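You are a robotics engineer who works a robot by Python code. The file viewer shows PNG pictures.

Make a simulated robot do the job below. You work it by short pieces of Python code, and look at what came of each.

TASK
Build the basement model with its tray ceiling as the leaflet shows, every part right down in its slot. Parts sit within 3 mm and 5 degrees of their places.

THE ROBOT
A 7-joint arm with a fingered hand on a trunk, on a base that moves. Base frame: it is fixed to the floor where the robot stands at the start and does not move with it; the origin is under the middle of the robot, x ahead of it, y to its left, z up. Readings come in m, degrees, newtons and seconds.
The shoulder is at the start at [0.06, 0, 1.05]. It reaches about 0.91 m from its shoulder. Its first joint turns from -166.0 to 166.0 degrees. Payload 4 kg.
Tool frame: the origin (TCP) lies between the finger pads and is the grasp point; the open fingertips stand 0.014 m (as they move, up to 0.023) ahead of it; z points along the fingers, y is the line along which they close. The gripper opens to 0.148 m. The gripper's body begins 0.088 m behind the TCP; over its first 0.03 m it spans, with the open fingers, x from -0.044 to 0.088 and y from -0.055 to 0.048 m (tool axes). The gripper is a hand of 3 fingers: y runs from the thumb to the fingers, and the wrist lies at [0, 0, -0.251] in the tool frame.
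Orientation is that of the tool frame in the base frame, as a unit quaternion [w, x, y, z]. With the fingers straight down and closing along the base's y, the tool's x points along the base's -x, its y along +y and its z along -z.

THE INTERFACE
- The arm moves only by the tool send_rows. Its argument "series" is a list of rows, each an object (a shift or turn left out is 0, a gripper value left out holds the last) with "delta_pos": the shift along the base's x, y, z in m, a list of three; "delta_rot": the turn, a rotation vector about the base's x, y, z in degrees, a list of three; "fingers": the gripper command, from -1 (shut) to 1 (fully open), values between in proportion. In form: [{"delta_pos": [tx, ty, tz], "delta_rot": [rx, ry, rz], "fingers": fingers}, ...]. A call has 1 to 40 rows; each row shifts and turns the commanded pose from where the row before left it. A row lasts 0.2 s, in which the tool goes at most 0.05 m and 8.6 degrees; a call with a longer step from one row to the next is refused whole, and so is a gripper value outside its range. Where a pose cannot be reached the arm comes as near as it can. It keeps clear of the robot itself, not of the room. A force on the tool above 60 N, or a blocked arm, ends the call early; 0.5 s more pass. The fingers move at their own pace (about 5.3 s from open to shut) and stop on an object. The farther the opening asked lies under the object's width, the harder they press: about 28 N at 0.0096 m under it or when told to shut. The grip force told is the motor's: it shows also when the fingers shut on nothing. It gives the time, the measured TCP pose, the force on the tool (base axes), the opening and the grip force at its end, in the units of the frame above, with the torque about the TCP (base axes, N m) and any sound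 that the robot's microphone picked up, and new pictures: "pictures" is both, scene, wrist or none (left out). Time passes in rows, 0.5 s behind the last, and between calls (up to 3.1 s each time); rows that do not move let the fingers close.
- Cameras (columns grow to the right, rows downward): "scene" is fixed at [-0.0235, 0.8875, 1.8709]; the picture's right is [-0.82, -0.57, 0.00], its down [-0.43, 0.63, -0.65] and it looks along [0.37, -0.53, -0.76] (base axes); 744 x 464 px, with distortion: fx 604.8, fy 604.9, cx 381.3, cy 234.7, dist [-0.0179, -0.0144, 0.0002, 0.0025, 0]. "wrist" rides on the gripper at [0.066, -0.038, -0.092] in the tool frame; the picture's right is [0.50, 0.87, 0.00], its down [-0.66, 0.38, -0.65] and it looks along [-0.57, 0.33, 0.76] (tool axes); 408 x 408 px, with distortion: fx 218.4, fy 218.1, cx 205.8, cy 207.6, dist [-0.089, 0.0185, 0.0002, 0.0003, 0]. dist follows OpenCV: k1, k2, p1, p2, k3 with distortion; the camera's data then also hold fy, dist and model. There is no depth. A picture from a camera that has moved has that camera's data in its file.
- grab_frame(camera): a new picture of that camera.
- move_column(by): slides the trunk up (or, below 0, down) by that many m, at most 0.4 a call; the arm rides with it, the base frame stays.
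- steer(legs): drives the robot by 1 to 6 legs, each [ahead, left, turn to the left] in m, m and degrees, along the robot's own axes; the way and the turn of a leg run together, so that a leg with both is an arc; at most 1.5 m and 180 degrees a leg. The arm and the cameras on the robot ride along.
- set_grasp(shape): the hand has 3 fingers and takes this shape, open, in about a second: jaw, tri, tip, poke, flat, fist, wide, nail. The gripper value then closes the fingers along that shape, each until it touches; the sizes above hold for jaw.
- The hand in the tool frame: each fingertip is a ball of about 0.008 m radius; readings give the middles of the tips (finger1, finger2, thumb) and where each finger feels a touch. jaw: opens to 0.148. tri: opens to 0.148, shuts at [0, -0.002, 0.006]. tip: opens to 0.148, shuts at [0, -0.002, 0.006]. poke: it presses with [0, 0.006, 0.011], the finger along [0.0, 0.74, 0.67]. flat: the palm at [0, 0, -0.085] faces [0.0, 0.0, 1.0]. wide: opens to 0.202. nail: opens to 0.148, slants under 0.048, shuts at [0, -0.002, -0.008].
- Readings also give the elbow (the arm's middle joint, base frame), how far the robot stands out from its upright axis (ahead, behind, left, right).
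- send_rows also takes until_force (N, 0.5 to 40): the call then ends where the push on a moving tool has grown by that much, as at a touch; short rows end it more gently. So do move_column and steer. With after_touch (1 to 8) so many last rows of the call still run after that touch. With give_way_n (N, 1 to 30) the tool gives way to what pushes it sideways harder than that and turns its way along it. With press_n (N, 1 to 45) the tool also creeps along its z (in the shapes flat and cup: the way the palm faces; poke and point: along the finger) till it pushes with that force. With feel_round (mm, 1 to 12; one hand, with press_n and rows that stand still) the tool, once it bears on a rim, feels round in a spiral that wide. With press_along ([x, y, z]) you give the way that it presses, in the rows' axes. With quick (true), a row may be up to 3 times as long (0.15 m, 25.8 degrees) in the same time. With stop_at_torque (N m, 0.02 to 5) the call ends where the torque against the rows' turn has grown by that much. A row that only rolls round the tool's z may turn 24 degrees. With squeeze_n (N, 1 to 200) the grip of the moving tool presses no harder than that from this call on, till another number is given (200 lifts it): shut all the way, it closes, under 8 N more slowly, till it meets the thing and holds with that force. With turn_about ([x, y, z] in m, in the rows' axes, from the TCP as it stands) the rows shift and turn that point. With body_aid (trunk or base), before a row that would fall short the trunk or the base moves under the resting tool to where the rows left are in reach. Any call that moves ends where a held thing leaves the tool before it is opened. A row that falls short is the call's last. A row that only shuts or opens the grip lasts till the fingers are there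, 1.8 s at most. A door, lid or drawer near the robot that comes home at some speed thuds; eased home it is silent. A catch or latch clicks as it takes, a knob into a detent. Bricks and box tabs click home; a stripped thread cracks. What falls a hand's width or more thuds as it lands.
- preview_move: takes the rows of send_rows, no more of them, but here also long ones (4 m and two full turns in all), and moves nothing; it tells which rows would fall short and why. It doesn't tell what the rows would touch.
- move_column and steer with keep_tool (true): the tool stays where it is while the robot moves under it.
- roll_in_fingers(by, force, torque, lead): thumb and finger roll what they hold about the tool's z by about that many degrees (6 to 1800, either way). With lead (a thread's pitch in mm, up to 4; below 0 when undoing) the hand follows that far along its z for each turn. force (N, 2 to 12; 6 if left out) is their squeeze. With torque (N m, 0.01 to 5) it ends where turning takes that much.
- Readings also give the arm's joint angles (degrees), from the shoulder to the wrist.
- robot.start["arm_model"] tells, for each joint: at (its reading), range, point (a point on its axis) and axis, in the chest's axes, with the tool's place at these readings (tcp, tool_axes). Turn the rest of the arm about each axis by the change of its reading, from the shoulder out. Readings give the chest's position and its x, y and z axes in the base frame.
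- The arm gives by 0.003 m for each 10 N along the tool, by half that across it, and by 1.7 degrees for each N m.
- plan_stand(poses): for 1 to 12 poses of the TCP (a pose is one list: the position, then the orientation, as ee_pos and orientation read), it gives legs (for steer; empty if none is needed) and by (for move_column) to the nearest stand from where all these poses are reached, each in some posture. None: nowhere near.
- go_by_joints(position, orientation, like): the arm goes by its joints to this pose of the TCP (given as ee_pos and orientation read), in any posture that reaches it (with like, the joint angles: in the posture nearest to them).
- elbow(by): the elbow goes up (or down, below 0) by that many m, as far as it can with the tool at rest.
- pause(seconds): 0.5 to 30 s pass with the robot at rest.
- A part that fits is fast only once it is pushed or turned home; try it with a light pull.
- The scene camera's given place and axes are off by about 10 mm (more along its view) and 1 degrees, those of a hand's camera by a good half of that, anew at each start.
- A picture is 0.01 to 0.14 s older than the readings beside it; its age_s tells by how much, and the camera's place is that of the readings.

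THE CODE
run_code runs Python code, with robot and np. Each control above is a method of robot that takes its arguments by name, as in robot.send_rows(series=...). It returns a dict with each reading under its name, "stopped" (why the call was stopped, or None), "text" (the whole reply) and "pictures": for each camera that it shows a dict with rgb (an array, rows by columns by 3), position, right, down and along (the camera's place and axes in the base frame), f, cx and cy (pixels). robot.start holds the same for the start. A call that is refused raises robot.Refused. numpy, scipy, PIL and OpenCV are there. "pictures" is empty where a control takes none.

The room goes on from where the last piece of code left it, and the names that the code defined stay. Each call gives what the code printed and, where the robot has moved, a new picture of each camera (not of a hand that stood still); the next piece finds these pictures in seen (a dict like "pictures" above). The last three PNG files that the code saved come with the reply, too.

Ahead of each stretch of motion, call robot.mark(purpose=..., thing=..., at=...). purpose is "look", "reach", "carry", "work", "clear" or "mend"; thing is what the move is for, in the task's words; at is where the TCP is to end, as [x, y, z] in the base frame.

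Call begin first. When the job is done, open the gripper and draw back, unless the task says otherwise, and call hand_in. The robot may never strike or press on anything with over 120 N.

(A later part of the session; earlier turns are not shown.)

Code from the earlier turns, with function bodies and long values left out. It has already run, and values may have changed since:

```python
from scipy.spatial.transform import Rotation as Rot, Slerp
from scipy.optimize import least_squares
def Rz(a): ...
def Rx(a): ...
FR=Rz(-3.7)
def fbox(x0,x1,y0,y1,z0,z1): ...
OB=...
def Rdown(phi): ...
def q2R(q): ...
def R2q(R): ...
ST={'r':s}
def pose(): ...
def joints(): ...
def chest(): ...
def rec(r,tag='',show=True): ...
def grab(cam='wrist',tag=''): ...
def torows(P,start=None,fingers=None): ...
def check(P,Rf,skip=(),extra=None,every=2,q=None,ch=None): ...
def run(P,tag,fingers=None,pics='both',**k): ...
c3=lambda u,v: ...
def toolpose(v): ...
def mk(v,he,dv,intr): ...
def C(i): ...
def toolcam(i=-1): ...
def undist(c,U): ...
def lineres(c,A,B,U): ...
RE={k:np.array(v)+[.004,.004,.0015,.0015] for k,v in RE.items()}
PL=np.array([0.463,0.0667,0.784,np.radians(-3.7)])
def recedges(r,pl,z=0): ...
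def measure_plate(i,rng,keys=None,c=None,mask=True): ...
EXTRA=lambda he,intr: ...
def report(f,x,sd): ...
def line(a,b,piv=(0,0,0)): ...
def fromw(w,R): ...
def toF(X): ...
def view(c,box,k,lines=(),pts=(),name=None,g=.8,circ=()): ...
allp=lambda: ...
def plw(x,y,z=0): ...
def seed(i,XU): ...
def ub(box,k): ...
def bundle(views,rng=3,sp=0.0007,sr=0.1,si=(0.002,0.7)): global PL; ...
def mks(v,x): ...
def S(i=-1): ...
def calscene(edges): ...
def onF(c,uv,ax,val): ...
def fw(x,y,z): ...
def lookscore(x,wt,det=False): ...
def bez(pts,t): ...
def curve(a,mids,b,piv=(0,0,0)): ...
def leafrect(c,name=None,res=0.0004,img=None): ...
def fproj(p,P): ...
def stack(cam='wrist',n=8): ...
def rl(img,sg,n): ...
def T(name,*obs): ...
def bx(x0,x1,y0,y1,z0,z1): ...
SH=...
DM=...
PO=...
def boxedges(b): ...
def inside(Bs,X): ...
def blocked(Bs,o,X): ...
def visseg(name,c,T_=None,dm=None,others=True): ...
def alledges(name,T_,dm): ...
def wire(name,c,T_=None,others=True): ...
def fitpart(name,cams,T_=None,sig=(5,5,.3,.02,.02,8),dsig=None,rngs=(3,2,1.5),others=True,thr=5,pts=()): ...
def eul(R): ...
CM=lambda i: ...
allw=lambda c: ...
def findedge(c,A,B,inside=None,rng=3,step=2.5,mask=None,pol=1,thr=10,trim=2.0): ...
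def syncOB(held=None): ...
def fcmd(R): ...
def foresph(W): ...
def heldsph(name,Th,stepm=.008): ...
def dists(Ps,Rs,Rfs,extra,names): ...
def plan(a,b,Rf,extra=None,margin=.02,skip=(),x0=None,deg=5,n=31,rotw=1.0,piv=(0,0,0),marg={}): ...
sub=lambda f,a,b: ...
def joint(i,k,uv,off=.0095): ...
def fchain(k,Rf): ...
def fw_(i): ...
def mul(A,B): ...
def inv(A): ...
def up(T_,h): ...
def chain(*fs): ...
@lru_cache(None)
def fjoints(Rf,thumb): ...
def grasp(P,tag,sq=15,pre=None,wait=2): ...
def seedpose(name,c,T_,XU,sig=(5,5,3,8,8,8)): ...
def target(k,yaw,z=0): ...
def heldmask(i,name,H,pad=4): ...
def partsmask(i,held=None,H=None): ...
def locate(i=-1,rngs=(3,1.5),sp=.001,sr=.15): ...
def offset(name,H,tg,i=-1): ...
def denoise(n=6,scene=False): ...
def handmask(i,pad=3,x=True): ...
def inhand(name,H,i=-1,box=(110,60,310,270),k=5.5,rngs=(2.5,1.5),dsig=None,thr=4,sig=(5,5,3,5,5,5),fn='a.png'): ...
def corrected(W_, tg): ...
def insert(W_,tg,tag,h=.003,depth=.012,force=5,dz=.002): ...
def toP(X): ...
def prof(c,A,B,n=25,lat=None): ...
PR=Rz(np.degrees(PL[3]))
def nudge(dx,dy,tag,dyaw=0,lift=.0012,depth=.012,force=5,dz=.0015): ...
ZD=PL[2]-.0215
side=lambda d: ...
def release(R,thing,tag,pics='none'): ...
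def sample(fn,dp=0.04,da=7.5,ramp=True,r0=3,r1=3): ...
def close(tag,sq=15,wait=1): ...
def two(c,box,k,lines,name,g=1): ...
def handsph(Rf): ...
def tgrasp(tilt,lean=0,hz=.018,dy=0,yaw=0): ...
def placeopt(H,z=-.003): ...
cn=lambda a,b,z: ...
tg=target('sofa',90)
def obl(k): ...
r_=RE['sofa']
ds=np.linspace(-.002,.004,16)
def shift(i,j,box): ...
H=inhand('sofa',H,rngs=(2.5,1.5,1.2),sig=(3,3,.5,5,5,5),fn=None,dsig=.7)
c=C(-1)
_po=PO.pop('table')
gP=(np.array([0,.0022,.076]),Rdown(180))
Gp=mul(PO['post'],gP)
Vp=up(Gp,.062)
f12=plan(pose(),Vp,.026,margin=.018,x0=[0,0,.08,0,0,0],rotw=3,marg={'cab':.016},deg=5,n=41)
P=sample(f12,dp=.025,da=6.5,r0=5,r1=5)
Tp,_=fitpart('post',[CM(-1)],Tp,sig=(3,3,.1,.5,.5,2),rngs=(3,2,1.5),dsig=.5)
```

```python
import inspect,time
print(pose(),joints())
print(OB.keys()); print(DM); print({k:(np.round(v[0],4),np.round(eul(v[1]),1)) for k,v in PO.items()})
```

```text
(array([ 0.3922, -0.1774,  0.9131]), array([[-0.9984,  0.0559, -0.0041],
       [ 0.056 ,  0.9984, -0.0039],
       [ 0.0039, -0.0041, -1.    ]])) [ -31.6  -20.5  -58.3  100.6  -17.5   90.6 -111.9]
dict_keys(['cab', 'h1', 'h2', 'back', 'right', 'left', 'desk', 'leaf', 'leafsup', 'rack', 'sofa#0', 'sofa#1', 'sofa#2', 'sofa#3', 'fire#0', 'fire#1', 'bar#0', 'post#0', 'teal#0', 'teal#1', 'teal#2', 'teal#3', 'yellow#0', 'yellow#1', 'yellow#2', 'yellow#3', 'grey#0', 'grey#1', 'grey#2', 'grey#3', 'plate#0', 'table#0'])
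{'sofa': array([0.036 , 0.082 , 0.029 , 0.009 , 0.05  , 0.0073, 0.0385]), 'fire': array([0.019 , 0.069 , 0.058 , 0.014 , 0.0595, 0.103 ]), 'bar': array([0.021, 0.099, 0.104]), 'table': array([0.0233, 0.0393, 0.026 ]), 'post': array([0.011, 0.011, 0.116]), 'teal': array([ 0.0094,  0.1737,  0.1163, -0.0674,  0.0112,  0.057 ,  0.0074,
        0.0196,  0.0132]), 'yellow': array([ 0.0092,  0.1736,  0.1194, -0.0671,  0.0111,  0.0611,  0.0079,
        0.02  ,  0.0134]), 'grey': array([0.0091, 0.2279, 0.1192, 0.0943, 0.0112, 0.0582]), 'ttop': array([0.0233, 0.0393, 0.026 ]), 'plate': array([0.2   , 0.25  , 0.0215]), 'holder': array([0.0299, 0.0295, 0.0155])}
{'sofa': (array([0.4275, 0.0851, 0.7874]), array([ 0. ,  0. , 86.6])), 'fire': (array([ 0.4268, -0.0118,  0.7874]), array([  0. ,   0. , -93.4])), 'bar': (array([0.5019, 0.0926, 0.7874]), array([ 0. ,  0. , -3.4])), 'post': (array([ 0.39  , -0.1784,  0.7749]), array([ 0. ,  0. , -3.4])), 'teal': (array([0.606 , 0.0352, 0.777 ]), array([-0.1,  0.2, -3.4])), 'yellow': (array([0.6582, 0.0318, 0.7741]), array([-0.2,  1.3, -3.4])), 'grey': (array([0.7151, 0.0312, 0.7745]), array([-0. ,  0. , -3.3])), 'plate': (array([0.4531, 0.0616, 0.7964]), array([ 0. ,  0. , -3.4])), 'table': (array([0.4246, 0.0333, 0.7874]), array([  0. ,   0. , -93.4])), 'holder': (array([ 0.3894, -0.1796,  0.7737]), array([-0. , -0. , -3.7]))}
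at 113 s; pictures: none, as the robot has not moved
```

```python
import dis
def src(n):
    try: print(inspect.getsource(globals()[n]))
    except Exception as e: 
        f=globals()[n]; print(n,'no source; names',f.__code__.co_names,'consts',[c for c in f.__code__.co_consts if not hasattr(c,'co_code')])
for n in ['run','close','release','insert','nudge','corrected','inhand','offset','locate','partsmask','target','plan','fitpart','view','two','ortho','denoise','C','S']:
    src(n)
print(SH['post'](DM['post'])); print(SH['teal'](DM['teal'])); print(SH['grey'](DM['grey'])); print(RE)
```

```text
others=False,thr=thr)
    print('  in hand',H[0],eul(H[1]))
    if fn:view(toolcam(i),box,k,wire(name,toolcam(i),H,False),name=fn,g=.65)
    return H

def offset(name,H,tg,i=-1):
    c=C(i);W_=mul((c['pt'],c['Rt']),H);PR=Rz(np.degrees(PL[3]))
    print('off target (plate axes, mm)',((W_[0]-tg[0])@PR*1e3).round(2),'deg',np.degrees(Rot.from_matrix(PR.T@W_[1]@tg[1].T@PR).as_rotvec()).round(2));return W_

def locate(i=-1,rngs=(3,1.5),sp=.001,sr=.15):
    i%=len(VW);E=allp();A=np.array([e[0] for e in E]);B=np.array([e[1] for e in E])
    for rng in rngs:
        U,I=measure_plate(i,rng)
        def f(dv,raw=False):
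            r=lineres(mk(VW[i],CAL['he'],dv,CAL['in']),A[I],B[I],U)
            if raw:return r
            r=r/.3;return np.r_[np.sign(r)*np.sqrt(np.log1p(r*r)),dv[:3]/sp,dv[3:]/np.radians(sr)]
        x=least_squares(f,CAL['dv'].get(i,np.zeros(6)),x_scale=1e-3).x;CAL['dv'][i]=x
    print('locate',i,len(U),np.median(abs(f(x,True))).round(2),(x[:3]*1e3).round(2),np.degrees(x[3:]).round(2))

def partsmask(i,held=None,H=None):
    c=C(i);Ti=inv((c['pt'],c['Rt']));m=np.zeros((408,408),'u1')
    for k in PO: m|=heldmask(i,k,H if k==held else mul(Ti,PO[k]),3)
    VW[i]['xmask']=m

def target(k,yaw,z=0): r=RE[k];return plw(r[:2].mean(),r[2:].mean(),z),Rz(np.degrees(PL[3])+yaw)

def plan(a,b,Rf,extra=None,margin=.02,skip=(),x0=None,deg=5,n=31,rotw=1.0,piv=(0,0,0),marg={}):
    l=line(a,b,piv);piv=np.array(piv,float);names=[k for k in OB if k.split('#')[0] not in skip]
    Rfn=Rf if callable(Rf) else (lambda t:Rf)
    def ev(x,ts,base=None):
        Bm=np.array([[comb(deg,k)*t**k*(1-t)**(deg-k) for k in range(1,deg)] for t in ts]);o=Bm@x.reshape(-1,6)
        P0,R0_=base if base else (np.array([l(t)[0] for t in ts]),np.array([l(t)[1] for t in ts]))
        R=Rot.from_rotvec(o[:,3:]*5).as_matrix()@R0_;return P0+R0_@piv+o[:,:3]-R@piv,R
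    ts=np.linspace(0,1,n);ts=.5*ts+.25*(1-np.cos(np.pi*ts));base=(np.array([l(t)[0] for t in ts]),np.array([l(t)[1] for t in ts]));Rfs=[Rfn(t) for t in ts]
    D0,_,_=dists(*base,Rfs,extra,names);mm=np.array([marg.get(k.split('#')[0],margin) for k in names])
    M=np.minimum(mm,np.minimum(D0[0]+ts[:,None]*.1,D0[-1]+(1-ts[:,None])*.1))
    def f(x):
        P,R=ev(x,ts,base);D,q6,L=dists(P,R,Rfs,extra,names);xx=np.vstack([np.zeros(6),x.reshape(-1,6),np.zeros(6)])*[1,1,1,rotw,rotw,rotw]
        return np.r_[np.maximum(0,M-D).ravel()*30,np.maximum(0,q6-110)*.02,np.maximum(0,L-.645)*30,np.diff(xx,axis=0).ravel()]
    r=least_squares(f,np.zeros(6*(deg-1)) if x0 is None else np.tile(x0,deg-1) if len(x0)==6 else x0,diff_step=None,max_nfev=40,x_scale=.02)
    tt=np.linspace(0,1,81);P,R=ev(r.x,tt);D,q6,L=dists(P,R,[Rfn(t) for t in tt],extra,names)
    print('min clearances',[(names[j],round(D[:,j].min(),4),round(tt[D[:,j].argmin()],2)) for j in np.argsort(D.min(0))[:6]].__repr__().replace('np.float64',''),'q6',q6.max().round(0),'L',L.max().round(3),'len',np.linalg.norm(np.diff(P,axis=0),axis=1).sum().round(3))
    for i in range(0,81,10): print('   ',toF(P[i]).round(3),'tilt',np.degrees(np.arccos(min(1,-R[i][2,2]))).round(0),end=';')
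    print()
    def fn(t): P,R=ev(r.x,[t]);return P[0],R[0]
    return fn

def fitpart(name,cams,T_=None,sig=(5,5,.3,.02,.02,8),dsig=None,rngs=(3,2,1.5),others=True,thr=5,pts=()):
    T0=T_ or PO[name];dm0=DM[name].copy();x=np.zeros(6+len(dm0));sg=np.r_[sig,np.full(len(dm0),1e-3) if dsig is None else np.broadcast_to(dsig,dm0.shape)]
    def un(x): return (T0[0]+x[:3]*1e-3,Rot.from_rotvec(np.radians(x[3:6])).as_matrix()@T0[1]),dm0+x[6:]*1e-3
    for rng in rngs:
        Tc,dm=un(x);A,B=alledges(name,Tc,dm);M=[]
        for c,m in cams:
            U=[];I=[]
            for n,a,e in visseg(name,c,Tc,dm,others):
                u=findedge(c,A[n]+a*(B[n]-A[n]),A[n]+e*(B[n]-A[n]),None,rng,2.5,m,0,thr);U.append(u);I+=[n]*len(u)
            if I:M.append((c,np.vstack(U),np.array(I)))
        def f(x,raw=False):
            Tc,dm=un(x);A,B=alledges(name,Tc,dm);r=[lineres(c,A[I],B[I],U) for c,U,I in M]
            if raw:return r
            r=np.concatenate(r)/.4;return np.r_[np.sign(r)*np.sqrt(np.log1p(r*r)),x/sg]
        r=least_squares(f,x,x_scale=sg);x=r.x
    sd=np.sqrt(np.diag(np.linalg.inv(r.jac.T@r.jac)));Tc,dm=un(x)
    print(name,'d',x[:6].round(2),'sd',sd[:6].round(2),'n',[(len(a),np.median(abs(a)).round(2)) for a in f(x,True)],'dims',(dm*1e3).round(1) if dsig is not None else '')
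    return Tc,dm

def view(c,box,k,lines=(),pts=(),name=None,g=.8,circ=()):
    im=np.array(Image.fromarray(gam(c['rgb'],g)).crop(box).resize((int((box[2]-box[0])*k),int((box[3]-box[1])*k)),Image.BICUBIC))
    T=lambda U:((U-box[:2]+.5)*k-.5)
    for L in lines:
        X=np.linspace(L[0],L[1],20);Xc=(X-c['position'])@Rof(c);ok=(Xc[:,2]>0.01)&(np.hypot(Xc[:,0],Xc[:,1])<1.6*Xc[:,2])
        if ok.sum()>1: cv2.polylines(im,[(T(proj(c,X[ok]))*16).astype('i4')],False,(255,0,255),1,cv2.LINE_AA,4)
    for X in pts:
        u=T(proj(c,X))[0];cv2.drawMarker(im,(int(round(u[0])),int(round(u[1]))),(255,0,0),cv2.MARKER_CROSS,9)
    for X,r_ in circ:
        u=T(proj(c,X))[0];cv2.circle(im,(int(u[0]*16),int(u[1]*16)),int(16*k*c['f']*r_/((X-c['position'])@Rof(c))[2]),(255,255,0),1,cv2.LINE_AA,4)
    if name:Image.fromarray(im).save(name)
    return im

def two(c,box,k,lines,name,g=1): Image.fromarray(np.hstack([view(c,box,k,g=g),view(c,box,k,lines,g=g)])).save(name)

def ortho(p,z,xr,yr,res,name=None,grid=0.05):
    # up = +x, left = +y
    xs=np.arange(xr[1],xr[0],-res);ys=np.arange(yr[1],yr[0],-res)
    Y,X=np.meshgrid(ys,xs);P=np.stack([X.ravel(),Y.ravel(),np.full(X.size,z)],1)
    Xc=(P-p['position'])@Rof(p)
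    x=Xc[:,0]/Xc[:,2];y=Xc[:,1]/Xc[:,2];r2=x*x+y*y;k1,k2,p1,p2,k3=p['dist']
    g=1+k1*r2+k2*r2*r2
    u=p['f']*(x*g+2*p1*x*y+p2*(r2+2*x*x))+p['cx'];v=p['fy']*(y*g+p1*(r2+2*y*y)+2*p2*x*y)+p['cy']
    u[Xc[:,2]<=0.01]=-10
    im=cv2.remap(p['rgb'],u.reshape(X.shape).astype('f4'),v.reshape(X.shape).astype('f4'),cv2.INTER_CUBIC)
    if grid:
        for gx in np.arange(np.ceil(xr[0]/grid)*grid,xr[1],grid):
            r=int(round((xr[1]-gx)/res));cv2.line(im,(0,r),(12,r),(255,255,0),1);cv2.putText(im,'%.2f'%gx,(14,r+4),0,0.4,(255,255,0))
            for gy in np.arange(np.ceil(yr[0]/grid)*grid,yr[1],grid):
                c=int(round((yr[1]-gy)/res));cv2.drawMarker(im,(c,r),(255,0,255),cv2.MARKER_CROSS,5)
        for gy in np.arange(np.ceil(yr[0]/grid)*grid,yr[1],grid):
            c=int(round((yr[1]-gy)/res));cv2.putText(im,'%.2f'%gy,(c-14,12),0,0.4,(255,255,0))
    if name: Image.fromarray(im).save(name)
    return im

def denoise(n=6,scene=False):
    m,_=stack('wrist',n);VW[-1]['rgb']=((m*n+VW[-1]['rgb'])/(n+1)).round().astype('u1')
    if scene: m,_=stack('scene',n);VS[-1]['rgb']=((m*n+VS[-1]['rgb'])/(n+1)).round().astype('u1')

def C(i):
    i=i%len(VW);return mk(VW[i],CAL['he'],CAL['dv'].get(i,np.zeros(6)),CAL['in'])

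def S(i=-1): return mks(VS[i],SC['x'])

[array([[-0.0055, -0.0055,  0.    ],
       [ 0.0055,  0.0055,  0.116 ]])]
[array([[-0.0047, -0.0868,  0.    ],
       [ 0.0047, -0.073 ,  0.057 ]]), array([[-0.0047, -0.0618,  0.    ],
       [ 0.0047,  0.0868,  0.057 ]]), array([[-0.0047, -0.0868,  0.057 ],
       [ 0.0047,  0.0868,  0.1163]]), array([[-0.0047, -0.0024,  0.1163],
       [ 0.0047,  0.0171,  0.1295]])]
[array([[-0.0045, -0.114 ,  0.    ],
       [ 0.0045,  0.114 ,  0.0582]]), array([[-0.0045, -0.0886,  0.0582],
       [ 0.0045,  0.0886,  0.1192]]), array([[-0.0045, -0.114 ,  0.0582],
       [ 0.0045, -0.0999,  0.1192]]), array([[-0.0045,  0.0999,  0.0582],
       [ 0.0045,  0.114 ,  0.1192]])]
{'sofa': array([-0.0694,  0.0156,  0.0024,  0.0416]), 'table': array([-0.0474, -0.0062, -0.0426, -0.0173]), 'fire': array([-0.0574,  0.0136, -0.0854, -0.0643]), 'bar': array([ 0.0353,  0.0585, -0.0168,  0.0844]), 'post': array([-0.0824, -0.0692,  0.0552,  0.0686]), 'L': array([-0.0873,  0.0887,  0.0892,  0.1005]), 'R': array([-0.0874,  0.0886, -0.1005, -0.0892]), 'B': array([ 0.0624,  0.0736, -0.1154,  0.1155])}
at 113 s; pictures: none, as the robot has not moved
```

```python
view(C(-1),(0,0,408,408),2.4,wire('post',C(-1),Tp,False),name='a.png')
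view(S(-1),(0,0,744,464),2,name='b.png')
print(Tp[0],eul(Tp[1]),pose()[0]-C(-1)['pt'])
```

```text
[ 0.3885 -0.1796  0.7749] [-0.27  0.38 -5.09] [ 0.0007 -0.0011  0.0002]
at 113 s; pictures: a.png, b.png
```

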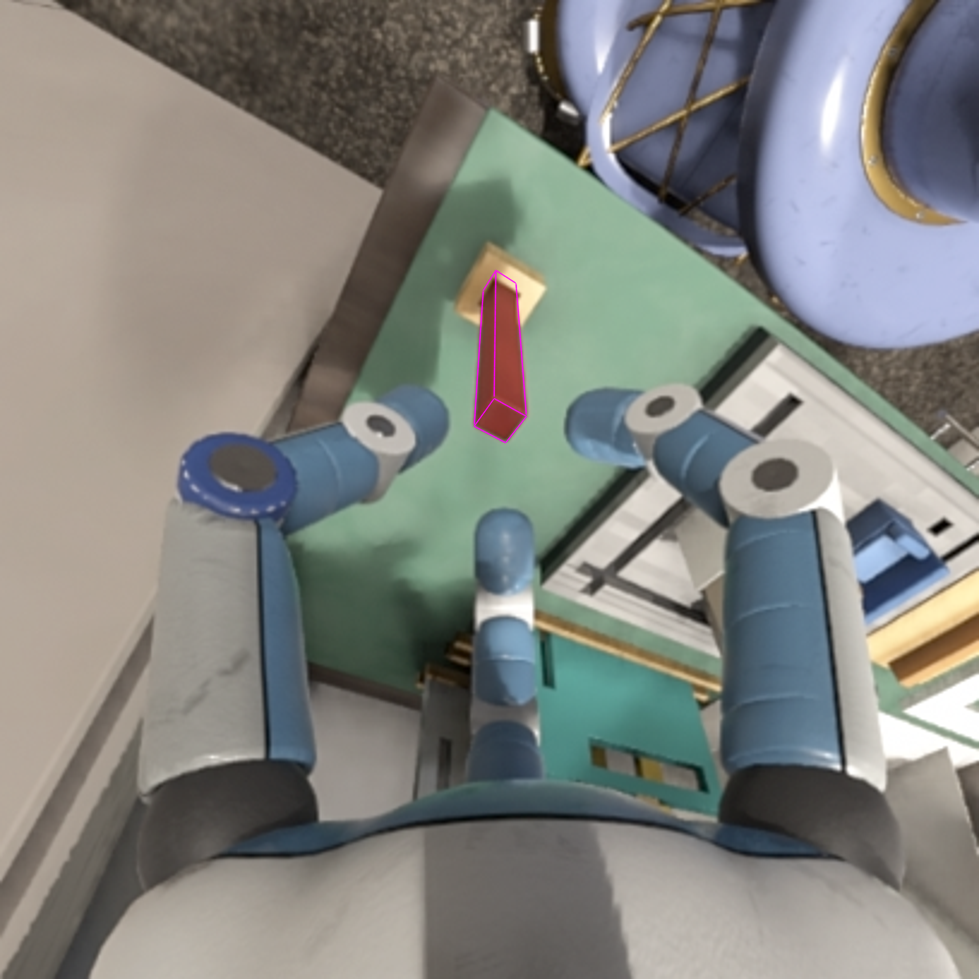

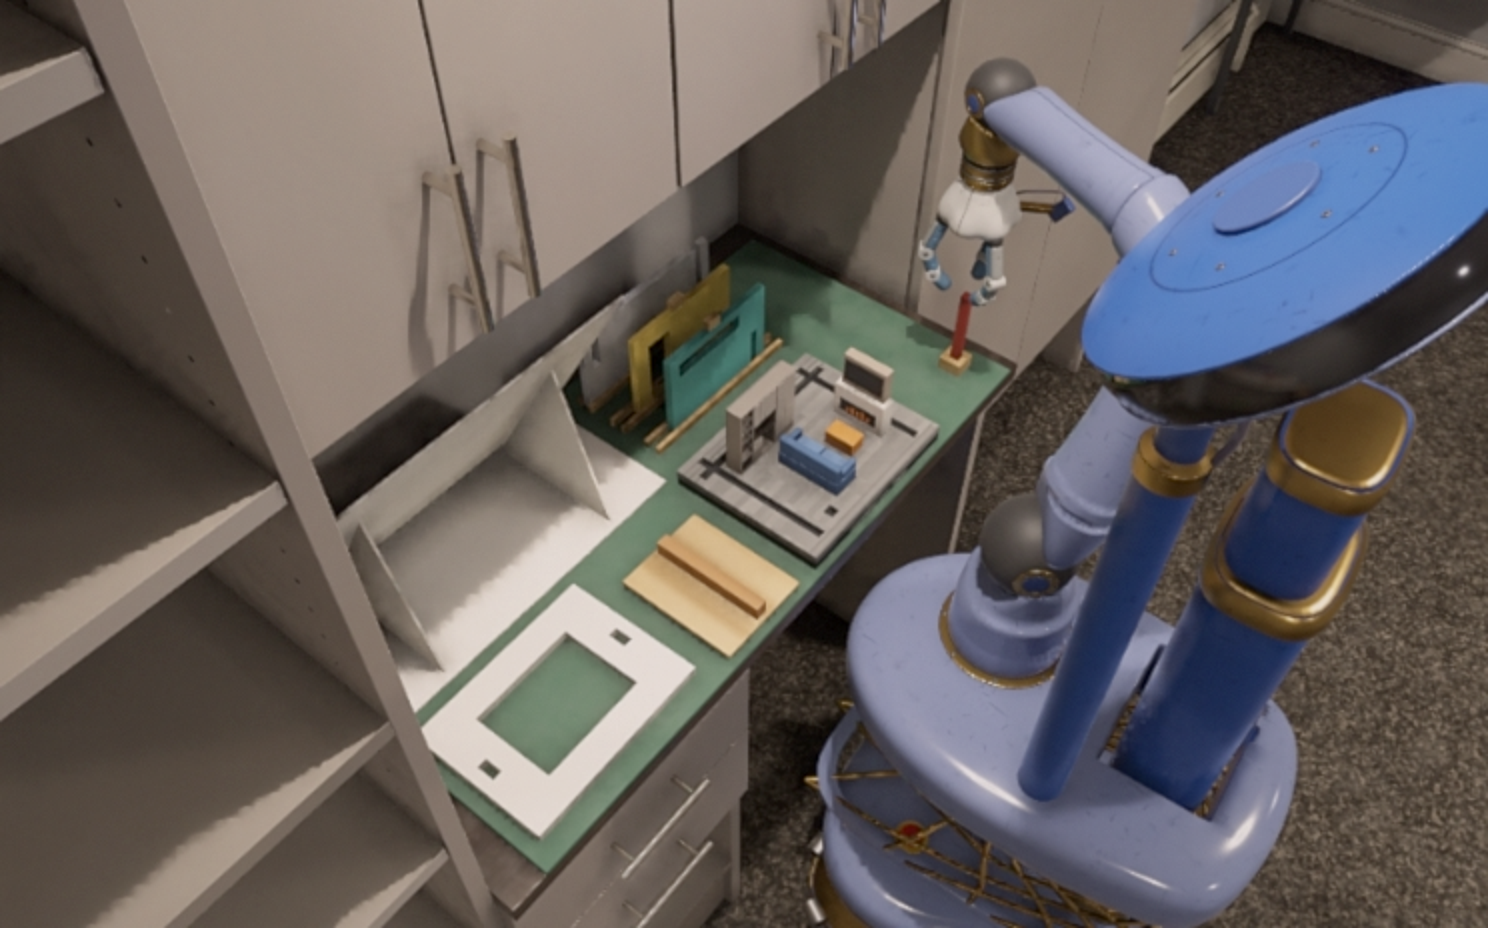

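```python
gP=(np.array([0,.0018,.076]),Rdown(180))
cen=Tp[0]+Tp[1]@[0,0,.07]
Tu=(np.array([cen[0],cen[1],Tp[0][2]]),Rz(-4.0))
Gp=mul(Tu,gP);Gp=(Gp[0]+pose()[0]-C(-1)['pt'],Gp[1])
print(Gp[0],pose()[0])
P=sample(line(pose(),Gp),dp=.02)
check(P,.026,skip=('post#0',))
robot.mark(purpose='reach',thing='post',at=Gp[0].tolist())
r=run(P,'down post',pics='wrist')
if not r['stopped']: r=close('grip post',10)
view(C(-1),(0,0,408,408),2.4,wire('post',C(-1),Tp,False),name='a.png')
```

```text
[ 0.3898 -0.1786  0.8511] [ 0.3922 -0.1774  0.9131]
0 [ 0.392 -0.178  0.908] [ -32.  -20.  -59.  102.  -18.   89. -112.] 0.0 [(0.0556, 'fore', 'right'), (0.0556, 'wrist', 'right'), (0.0596, 'palm', 'right')]
2 [ 0.391 -0.178  0.882] [ -31.  -21.  -59.  106.  -18.   85. -111.] 0.0 [(0.0562, 'fore', 'right'), (0.0562, 'wrist', 'right'), (0.0602, 'palm', 'right')]
4 [ 0.39  -0.179  0.856] [ -31.  -21.  -61.  111.  -19.   80. -111.] 0.0 [(0.0567, 'fore', 'right'), (0.0567, 'wrist', 'right'), (0.0607, 'palm', 'right')]
5 [ 0.39  -0.179  0.851] [ -31.  -21.  -61.  111.  -19.   80. -111.] 0.0 [(0.0568, 'wrist', 'right'), (0.0569, 'fore', 'right'), (0.0608, 'palm', 'right')]
| down post W40 S39 time: 114.5; ee_pos: [0.389, -0.1778, 0.8511]; orientation: [0.001, 0.037, 0.999, 0.002]; ft_force: [-0.5, 0.5, -0.2]; ft_torque: [-0.02, 0.01, 0.02]; width: 0.036; grip_force: 0.0; fingertips: [[0.0226, 0.0125, 0.0057], [-0.0217, 0.013, 0.0059], [0.0001, -0.0267, 0.0063]]; joint angles: [-30.5, -21.3, -60.6, 111.4, -18.5, 80.0, -110.7]; joints allow a turn about the tool's z of: [300.0, -100.0]
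| grip post W41 S40 time: 116.3; ee_pos: [0.3892, -0.1778, 0.8514]; orientation: [0.002, 0.036, 0.999, 0.002]; ft_force: [0.2, 0.3, -0.1]; mean force: [-0.07, 0.14, 0.19]; ft_torque: [0.0, 0.0, 0.01]; width: 0.011; grip_force: 9.9; fingertips: [[0.011, 0.0071, 0.0046], [-0.0112, 0.0059, 0.0048], [0.0003, -0.0111, 0.0047]]; touch: [[0.0057, 0.0061, 0.0042], [-0.0059, 0.0053, 0.0051], [0.0004, -0.0045, 0.0054]]; joint angles: [-30.5, -21.3, -60.5, 111.4, -18.6, 80.1, -110.7]; joints allow a turn about the tool's z of: [300.0, -100.0]
at 116 s; pictures: scene, wrist, a.png
```

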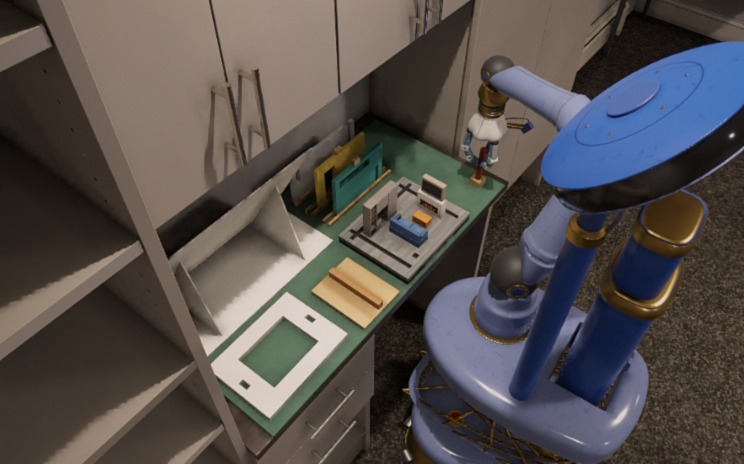

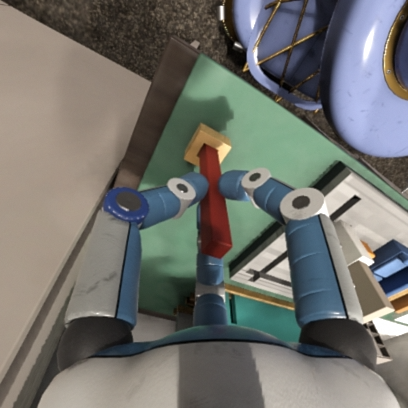

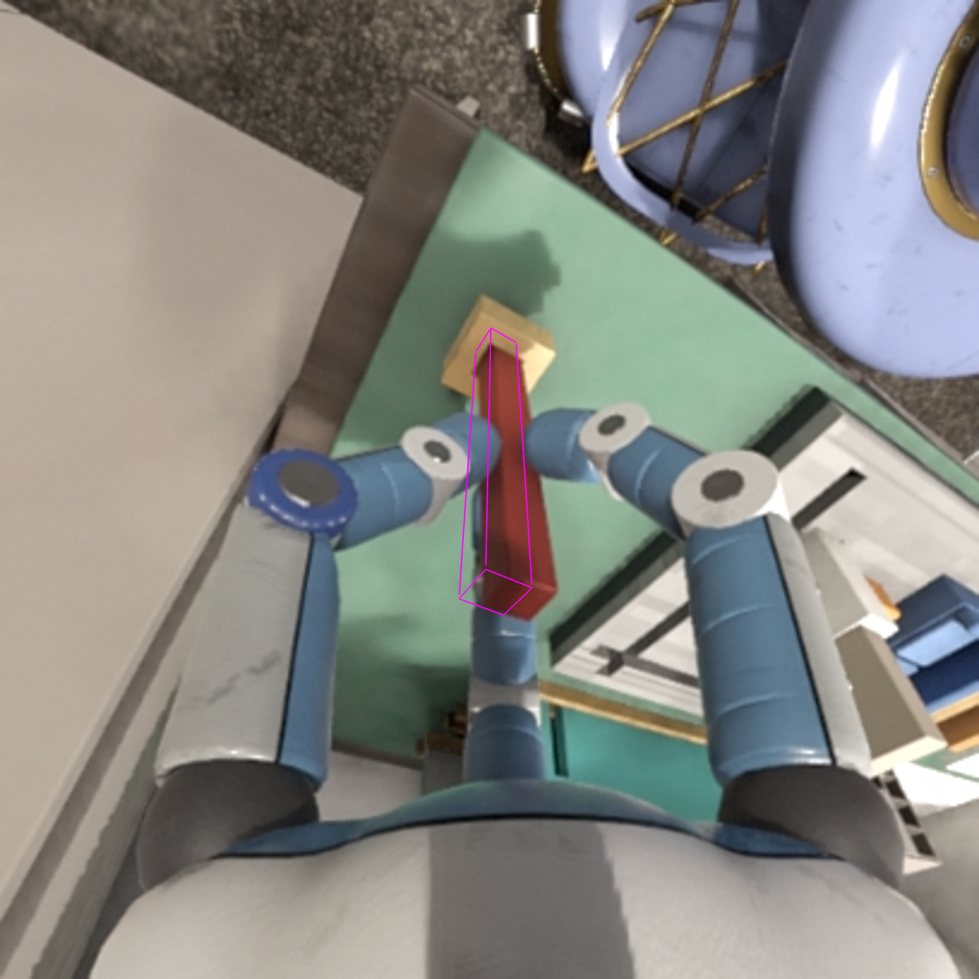

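```python
denoise(4)
DM['post']=np.array([.0114,.0114,.1165])
c=C(-1);Tt=(c['pt'],c['Rt'])
H0=mul(inv(Tt),(Tp[0],Rx(-2)@Tp[1]))
Hp=inhand('post',H0,box=(150,100,290,280),k=5.5,rngs=(4,2.5,1.5),sig=(3,3,.5,5,5,5))
syncOB('post')
tgP=target('post',0)
print(tgP[0],toF(tgP[0]))
hov=mul(up(tgP,.016),inv(Hp));print(hov[0],eul(hov[1]))
a=up(pose(),.028)
fn=plan(a,hov,.012,extra=heldsph('post',Hp),margin=.02,x0=[-.02,0,.02,0,0,0],skip=('desk',))
```

```text
post d [-1.6   2.55 -0.1  -2.95 -4.15 -1.62] sd [0.28 0.21 0.5  0.72 0.82 0.84] n [(48, np.float64(0.09))] dims 
  in hand [-0.002  -0.0005  0.0772] [-179.43    3.84  179.37]
[0.381  0.1279 0.7964] [0.0164 0.3517 0.7964]
[0.3842 0.1289 0.8895] [-179.38   -3.83  175.99]
min clearances [('holder#0', (0.0125), (0.0)), ('plate#0', (0.016), (1.0)), ('sofa#1', (0.0163), (1.0)), ('sofa#0', (0.0164), (1.0)), ('fire#1', (0.0198), (0.36)), ('sofa#3', (0.0253), (1.0))] q6 95.0 L 0.452 len 0.334
    [0.044 0.047 0.879] tilt 0.0;    [0.027 0.096 0.891] tilt 1.0;    [0.013 0.144 0.9  ] tilt 2.0;    [0.002 0.193 0.905] tilt 4.0;    [-0.006  0.24   0.909] tilt 5.0;    [-0.01   0.283  0.909] tilt 5.0;    [-0.008  0.32   0.907] tilt 5.0;    [0.001 0.345 0.9  ] tilt 5.0;    [0.019 0.353 0.889] tilt 4.0;
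at 116 s; pictures: a.png
```

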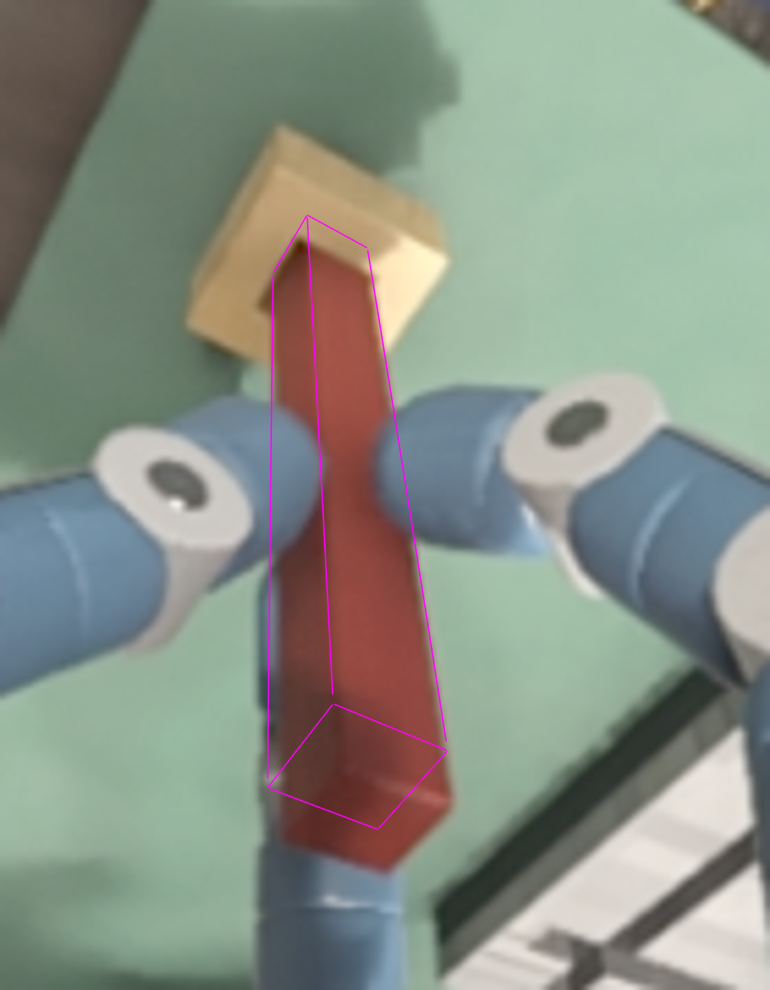

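```python
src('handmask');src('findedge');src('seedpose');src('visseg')
def postfit(H,i=-1,fn='a.png',box=(150,100,290,280),rngs=(3,2,1.5),sz=.6):
    c=toolcam(i);m=np.zeros((408,408),'u1');m[168:203,150:260]=1
    tc=np.array(ST['r']['touch'],float);cen=np.array([(tc[0,0]+tc[1,0])/2,((tc[0,1]+tc[1,1])/2+tc[2,1])/2,tc[:,2].mean()])
    x=np.zeros(6);sg=np.array([5,5,sz,5,5,6])
    un=lambda x:(H[0]+x[:3]*1e-3,Rot.from_rotvec(np.radians(x[3:6])).as_matrix()@H[1])
    for rng in rngs:
        Tc=un(x);A,B=alledges('post',Tc,DM['post']);U=[];I=[]
        for n,a,e in visseg('post',c,Tc,DM['post'],False):
            u=findedge(c,A[n]+a*(B[n]-A[n]),A[n]+e*(B[n]-A[n]),None,rng,2.0,m,0,4);U.append(u);I+=[n]*len(u)
        U=np.vstack(U);I=np.array(I)
        def f(x,raw=False):
            Tc=un(x);A,B=alledges('post',Tc,DM['post']);r=lineres(c,A[I],B[I],U);e=((cen-Tc[0])@Tc[1])[:2]*1e3
            if raw:return r,e
            r=r/.4;return np.r_[np.sign(r)*np.sqrt(np.log1p(r*r)),x/sg,e/.4]
        r=least_squares(f,x,x_scale=sg);x=r.x
    sd=np.sqrt(np.diag(np.linalg.inv(r.jac.T@r.jac)));Hn=un(x);rr,e=f(x,True)
    print('post',Hn[0],eul(Hn[1]),'sd',sd.round(2),len(rr),np.median(abs(rr)).round(2),'touch res',e.round(2))
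    two(c,box,4.5,wire('post',c,Hn,False),fn,g=.65);return Hn
Hp=postfit(H0)
```

```text
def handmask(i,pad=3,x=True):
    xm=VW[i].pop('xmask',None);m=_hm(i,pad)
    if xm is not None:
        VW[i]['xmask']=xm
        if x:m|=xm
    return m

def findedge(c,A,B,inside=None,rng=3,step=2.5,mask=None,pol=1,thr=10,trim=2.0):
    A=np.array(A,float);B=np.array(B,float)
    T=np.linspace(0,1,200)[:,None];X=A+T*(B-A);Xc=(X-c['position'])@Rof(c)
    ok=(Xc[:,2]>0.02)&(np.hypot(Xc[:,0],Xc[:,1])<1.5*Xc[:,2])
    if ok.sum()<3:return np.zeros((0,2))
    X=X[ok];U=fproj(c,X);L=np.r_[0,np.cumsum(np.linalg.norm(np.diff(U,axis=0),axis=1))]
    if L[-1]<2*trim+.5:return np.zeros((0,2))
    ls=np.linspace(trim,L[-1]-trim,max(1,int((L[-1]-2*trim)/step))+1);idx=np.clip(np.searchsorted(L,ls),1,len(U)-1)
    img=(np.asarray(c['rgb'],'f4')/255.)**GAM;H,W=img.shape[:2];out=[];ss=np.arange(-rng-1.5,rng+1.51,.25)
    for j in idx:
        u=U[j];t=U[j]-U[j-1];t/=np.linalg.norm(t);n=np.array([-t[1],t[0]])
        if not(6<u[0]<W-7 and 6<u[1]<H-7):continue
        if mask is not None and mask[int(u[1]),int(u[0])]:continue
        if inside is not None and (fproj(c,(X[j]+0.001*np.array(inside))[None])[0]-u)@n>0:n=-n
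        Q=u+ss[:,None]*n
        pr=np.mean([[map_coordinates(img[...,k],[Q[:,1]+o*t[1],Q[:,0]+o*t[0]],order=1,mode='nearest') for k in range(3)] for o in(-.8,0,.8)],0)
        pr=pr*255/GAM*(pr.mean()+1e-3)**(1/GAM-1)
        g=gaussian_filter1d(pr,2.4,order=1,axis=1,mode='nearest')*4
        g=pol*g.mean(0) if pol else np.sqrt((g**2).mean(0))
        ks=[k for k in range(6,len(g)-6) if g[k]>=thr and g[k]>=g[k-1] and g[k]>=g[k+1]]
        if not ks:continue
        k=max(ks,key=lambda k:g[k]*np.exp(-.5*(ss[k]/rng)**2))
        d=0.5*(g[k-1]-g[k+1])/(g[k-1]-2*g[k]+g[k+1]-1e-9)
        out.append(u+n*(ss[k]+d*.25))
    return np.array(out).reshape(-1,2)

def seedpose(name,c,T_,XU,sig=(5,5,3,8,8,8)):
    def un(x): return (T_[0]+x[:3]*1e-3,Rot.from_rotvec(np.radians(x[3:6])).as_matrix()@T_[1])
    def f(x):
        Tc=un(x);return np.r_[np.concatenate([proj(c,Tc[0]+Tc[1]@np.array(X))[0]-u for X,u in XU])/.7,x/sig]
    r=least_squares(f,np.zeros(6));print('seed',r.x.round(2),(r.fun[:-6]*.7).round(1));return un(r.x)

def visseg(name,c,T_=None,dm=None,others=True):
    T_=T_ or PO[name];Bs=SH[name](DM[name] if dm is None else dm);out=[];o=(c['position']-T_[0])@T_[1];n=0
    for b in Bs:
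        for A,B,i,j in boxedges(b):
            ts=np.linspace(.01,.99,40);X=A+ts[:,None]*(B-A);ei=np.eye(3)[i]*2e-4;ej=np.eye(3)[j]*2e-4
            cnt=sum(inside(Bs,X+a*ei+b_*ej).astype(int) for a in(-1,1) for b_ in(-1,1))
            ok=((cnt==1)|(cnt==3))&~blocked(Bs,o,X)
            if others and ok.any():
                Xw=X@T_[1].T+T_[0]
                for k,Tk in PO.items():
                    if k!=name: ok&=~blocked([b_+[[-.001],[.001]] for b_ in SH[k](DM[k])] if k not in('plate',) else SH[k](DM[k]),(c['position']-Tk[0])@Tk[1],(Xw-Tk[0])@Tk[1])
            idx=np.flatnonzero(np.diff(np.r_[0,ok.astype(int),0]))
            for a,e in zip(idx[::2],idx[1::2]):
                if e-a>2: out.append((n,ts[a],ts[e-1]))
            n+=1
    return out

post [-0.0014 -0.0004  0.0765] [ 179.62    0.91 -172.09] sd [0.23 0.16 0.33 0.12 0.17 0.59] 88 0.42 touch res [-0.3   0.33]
at 116 s; pictures: a.png
```

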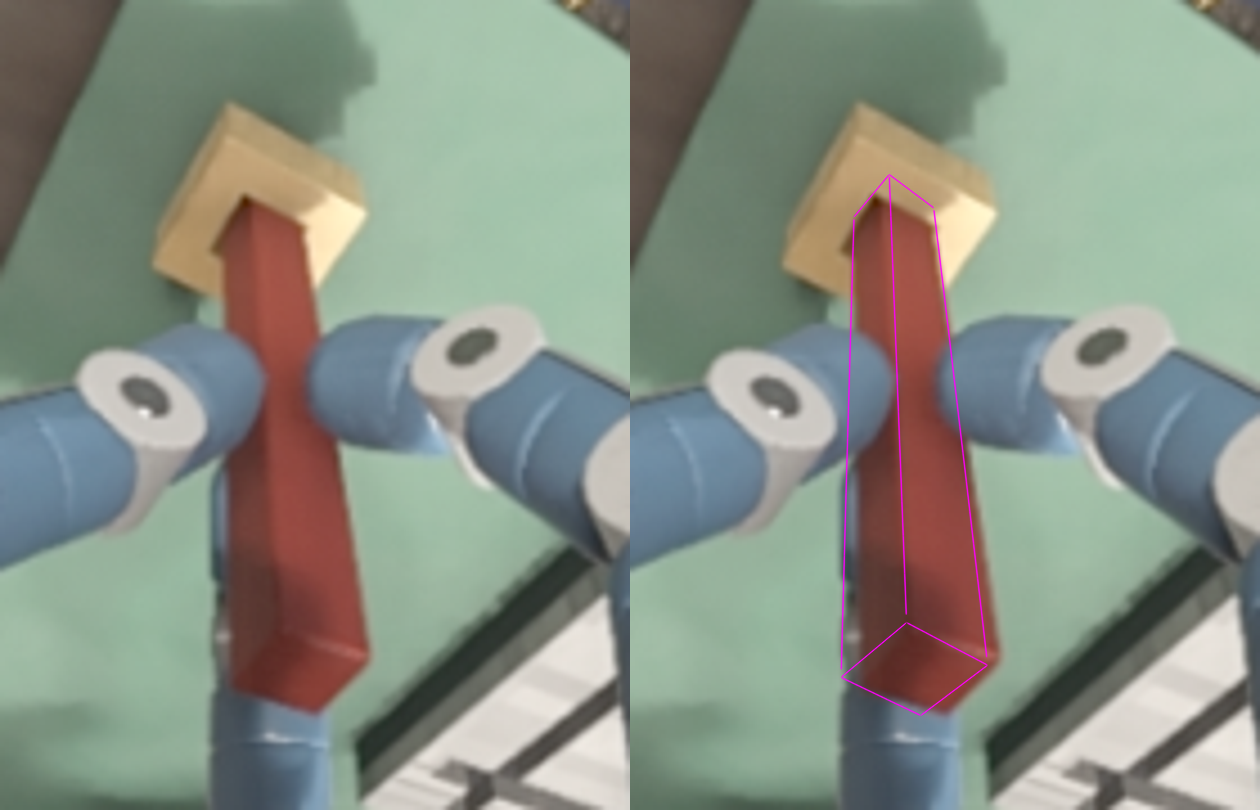

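```python
u_=lambda x,y:np.array([150+(x+.5)/4.5-.5,100+(y+.5)/4.5-.5])
h=.0057;L=.1165
Hs=seedpose('post',toolcam(-1),H0,[((-h,-h,L),u_(282,632)),((-h,h,L),u_(371,657)),((h,-h,L),u_(231,690)),((h,h,L),u_(319,716)),((-h,-h,.0145),u_(249,199)),((-h,h,.0145),u_(304,228))],sig=(5,5,3,8,8,8))
print(Hs[0],eul(Hs[1]))
Hp=postfit(Hs,rngs=(2,1.5))
```

```text
seed [-0.15  1.13 -0.39  0.01 -0.59 -3.16] [-0.2 -0.3  0.2  0.6  0.1 -0.1 -0.1 -0.2  0.1  0.4 -0.2 -0.4]
[-0.0006 -0.0019  0.0769] [177.59   0.29 177.74]
post [-0.0014 -0.0012  0.0759] [178.26   1.17 179.03] sd [0.23 0.19 0.23 0.13 0.16 0.43] 113 0.15 touch res [ 0.21 -0.35]
at 116 s; pictures: a.png
```

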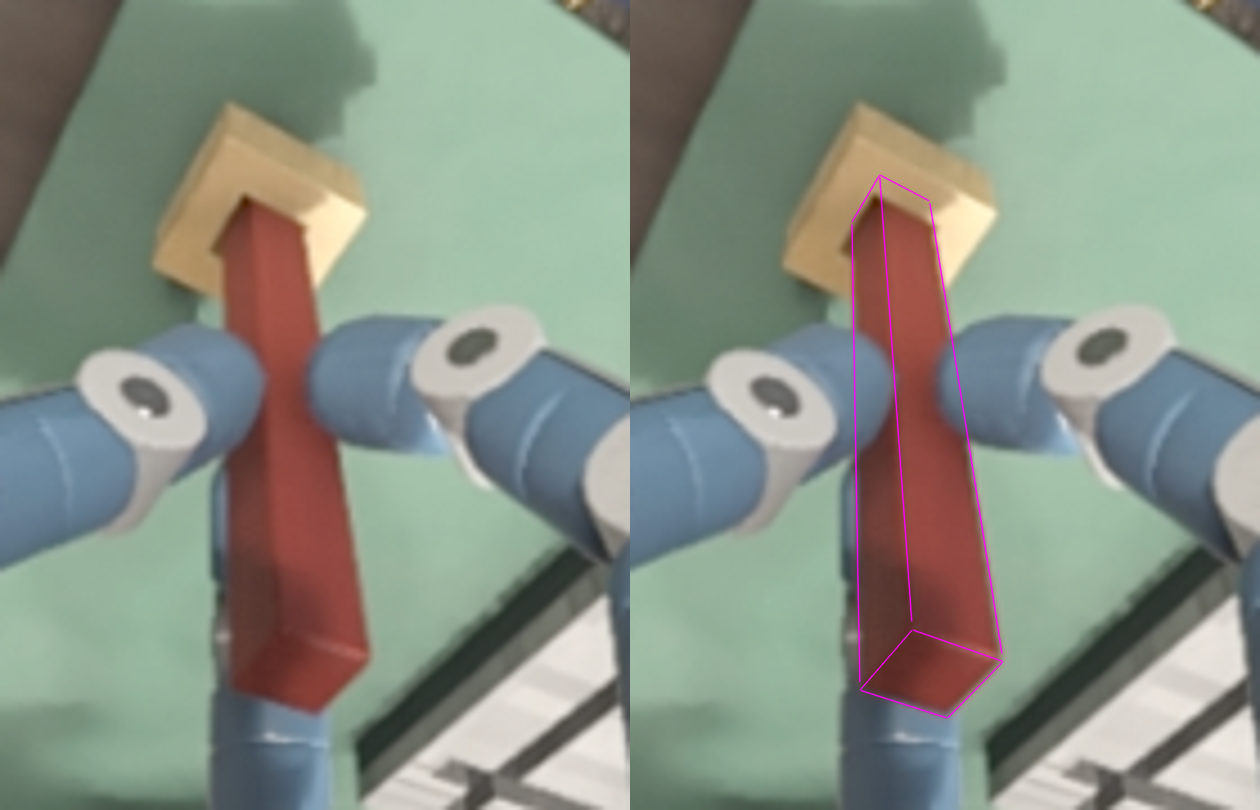

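```python
DM['post']=np.array([.0111,.0111,.1165])
hov=mul(up(tgP,.012),inv(Hp))
a=up(pose(),.026)
fn=plan(a,hov,.012,extra=heldsph('post',Hp),margin=.02,x0=[-.02,0,.02,0,0,0],skip=('desk',),rotw=4,marg={'sofa':.016})
P=sample(line(pose(),a),dp=.012,r0=3,r1=1)+sample(fn,dp=.035,r0=2,r1=4)
check(P,.012,extra=heldsph('post',Hp),every=2)
robot.mark(purpose='carry',thing='post',at=mul(up(tgP,-.009),inv(Hp))[0].tolist())
r=run(P,'carry post')
denoise(5)
Hp2=postfit(Hp,rngs=(3,2,1.5))
partsmask(-1,'post',Hp2);locate();W_=offset('post',Hp2,tgP)
two(C(-1),(165,100,255,200),7,wire('post',C(-1),W_,False)+[e[:2] for e in recedges(RE['post'])] if False else wire('post',C(-1),W_,False)+[e[:2] for e in allp()],'b.png',g=.8)
```

```text
min clearances [('holder#0', (0.0119), (0.0)), ('plate#0', (0.012), (1.0)), ('sofa#1', (0.0157), (0.96)), ('sofa#0', (0.0158), (0.96)), ('fire#1', (0.0195), (0.4)), ('sofa#3', (0.0219), (0.89))] q6 92.0 L 0.45 len 0.326
    [0.044 0.047 0.877] tilt 0.0;    [0.029 0.09  0.889] tilt 0.0;    [0.016 0.134 0.897] tilt 1.0;    [0.004 0.178 0.903] tilt 1.0;    [-0.005  0.223  0.906] tilt 1.0;    [-0.01   0.265  0.906] tilt 2.0;    [-0.009  0.303  0.902] tilt 2.0;    [-0.002  0.333  0.896] tilt 2.0;    [0.017 0.351 0.884] tilt 2.0;
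0 [ 0.389 -0.178  0.854] [ -31.  -21.  -61.  111.  -18.   80. -111.] 0.0 [(-0.0049, 'held', 'holder#0'), (0.0032, 'held', 'desk'), (0.051, 'tip', 'holder#0')]
2 [ 0.389 -0.178  0.869] [ -31.  -21.  -60.  109.  -18.   83. -111.] 0.0 [(0.0033, 'held', 'holder#0'), (0.0177, 'held', 'desk'), (0.058, 'fore', 'right')]
4 [ 0.385 -0.163  0.882] [ -29.  -23.  -55.  109.  -19.   85. -108.] 0.0 [(0.0163, 'held', 'holder#0'), (0.0306, 'held', 'desk'), (0.0706, 'fore', 'right')]
6 [ 0.369 -0.101  0.895] [-25. -30. -40. 114. -18.  90. -97.] 0.0 [(0.0434, 'held', 'plate#0'), (0.0442, 'held', 'desk'), (0.0619, 'fing', 'fire#1')]
8 [ 0.357 -0.037  0.903] [-23. -33. -28. 118. -14.  93. -87.] 0.0 [(0.0196, 'fing', 'fire#1'), (0.0197, 'tip', 'fire#1'), (0.0311, 'held', 'plate#0')]
10 [0.35  0.027 0.906] [-24. -33. -17. 120.  -8.  93. -77.] 0.0 [(0.0338, 'held', 'plate#0'), (0.0435, 'held', 'fire#0'), (0.0457, 'tip', 'fire#1')]
12 [0.355 0.092 0.901] [-25. -30.  -8. 120.  -2.  90. -68.] 0.0 [(0.0266, 'held', 'sofa#1'), (0.0267, 'held', 'sofa#3'), (0.0279, 'held', 'sofa#0')]
14 [0.375 0.124 0.888] [-26. -25.  -5. 119.  -0.  86. -64.] 0.0 [(0.0156, 'held', 'plate#0'), (0.0157, 'held', 'sofa#1'), (0.0158, 'held', 'sofa#0')]
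15 [0.381 0.127 0.884] [-26. -24.  -6. 119.  -0.  85. -64.] 0.0 [(0.012, 'held', 'plate#0'), (0.0165, 'held', 'sofa#1'), (0.0166, 'held', 'sofa#0')]
| carry post W42 S41 time: 120.4; ee_pos: [0.3807, 0.1272, 0.8843]; orientation: [-0.01, 0.039, 0.999, 0.012]; ft_force: [-0.4, -0.2, -1.8]; ft_torque: [0.04, -0.02, 0.01]; width: 0.0115; grip_force: 10.2; fingertips: [[0.0105, 0.0075, 0.0052], [-0.0105, 0.0067, 0.0053], [0.0, -0.0102, 0.0043]]; touch: [[0.0055, 0.0065, 0.0049], [-0.0056, 0.007, 0.0047], [0.0002, -0.0041, 0.0048]]; joint angles: [-38.2, -24.4, -13.0, 118.8, -3.5, 85.4, -58.9]; joints allow a turn about the tool's z of: [240.0, -180.0]
post [ 0.0011 -0.0029  0.0747] [ 176.33    0.05 -178.95] sd [0.17 0.15 0.24 0.12 0.14 0.49] 101 0.16 touch res [ 1.18 -0.21]
numpy/_core/fromnumeric.py:3860: RuntimeWarning: Mean of empty slice.
  return _methods._mean(a, axis=axis, dtype=dtype,
numpy/_core/_methods.py:144: RuntimeWarning: invalid value encountered in scalar divide
  ret = ret.dtype.type(ret / rcount)
locate 42 0 nan [0. 0. 0.] [0. 0. 0.]
off target (plate axes, mm) [-2.85 -0.55 13.37] deg [-2.26  1.29 -2.14]
at 120 s; pictures: scene, wrist, a.png, b.png
```

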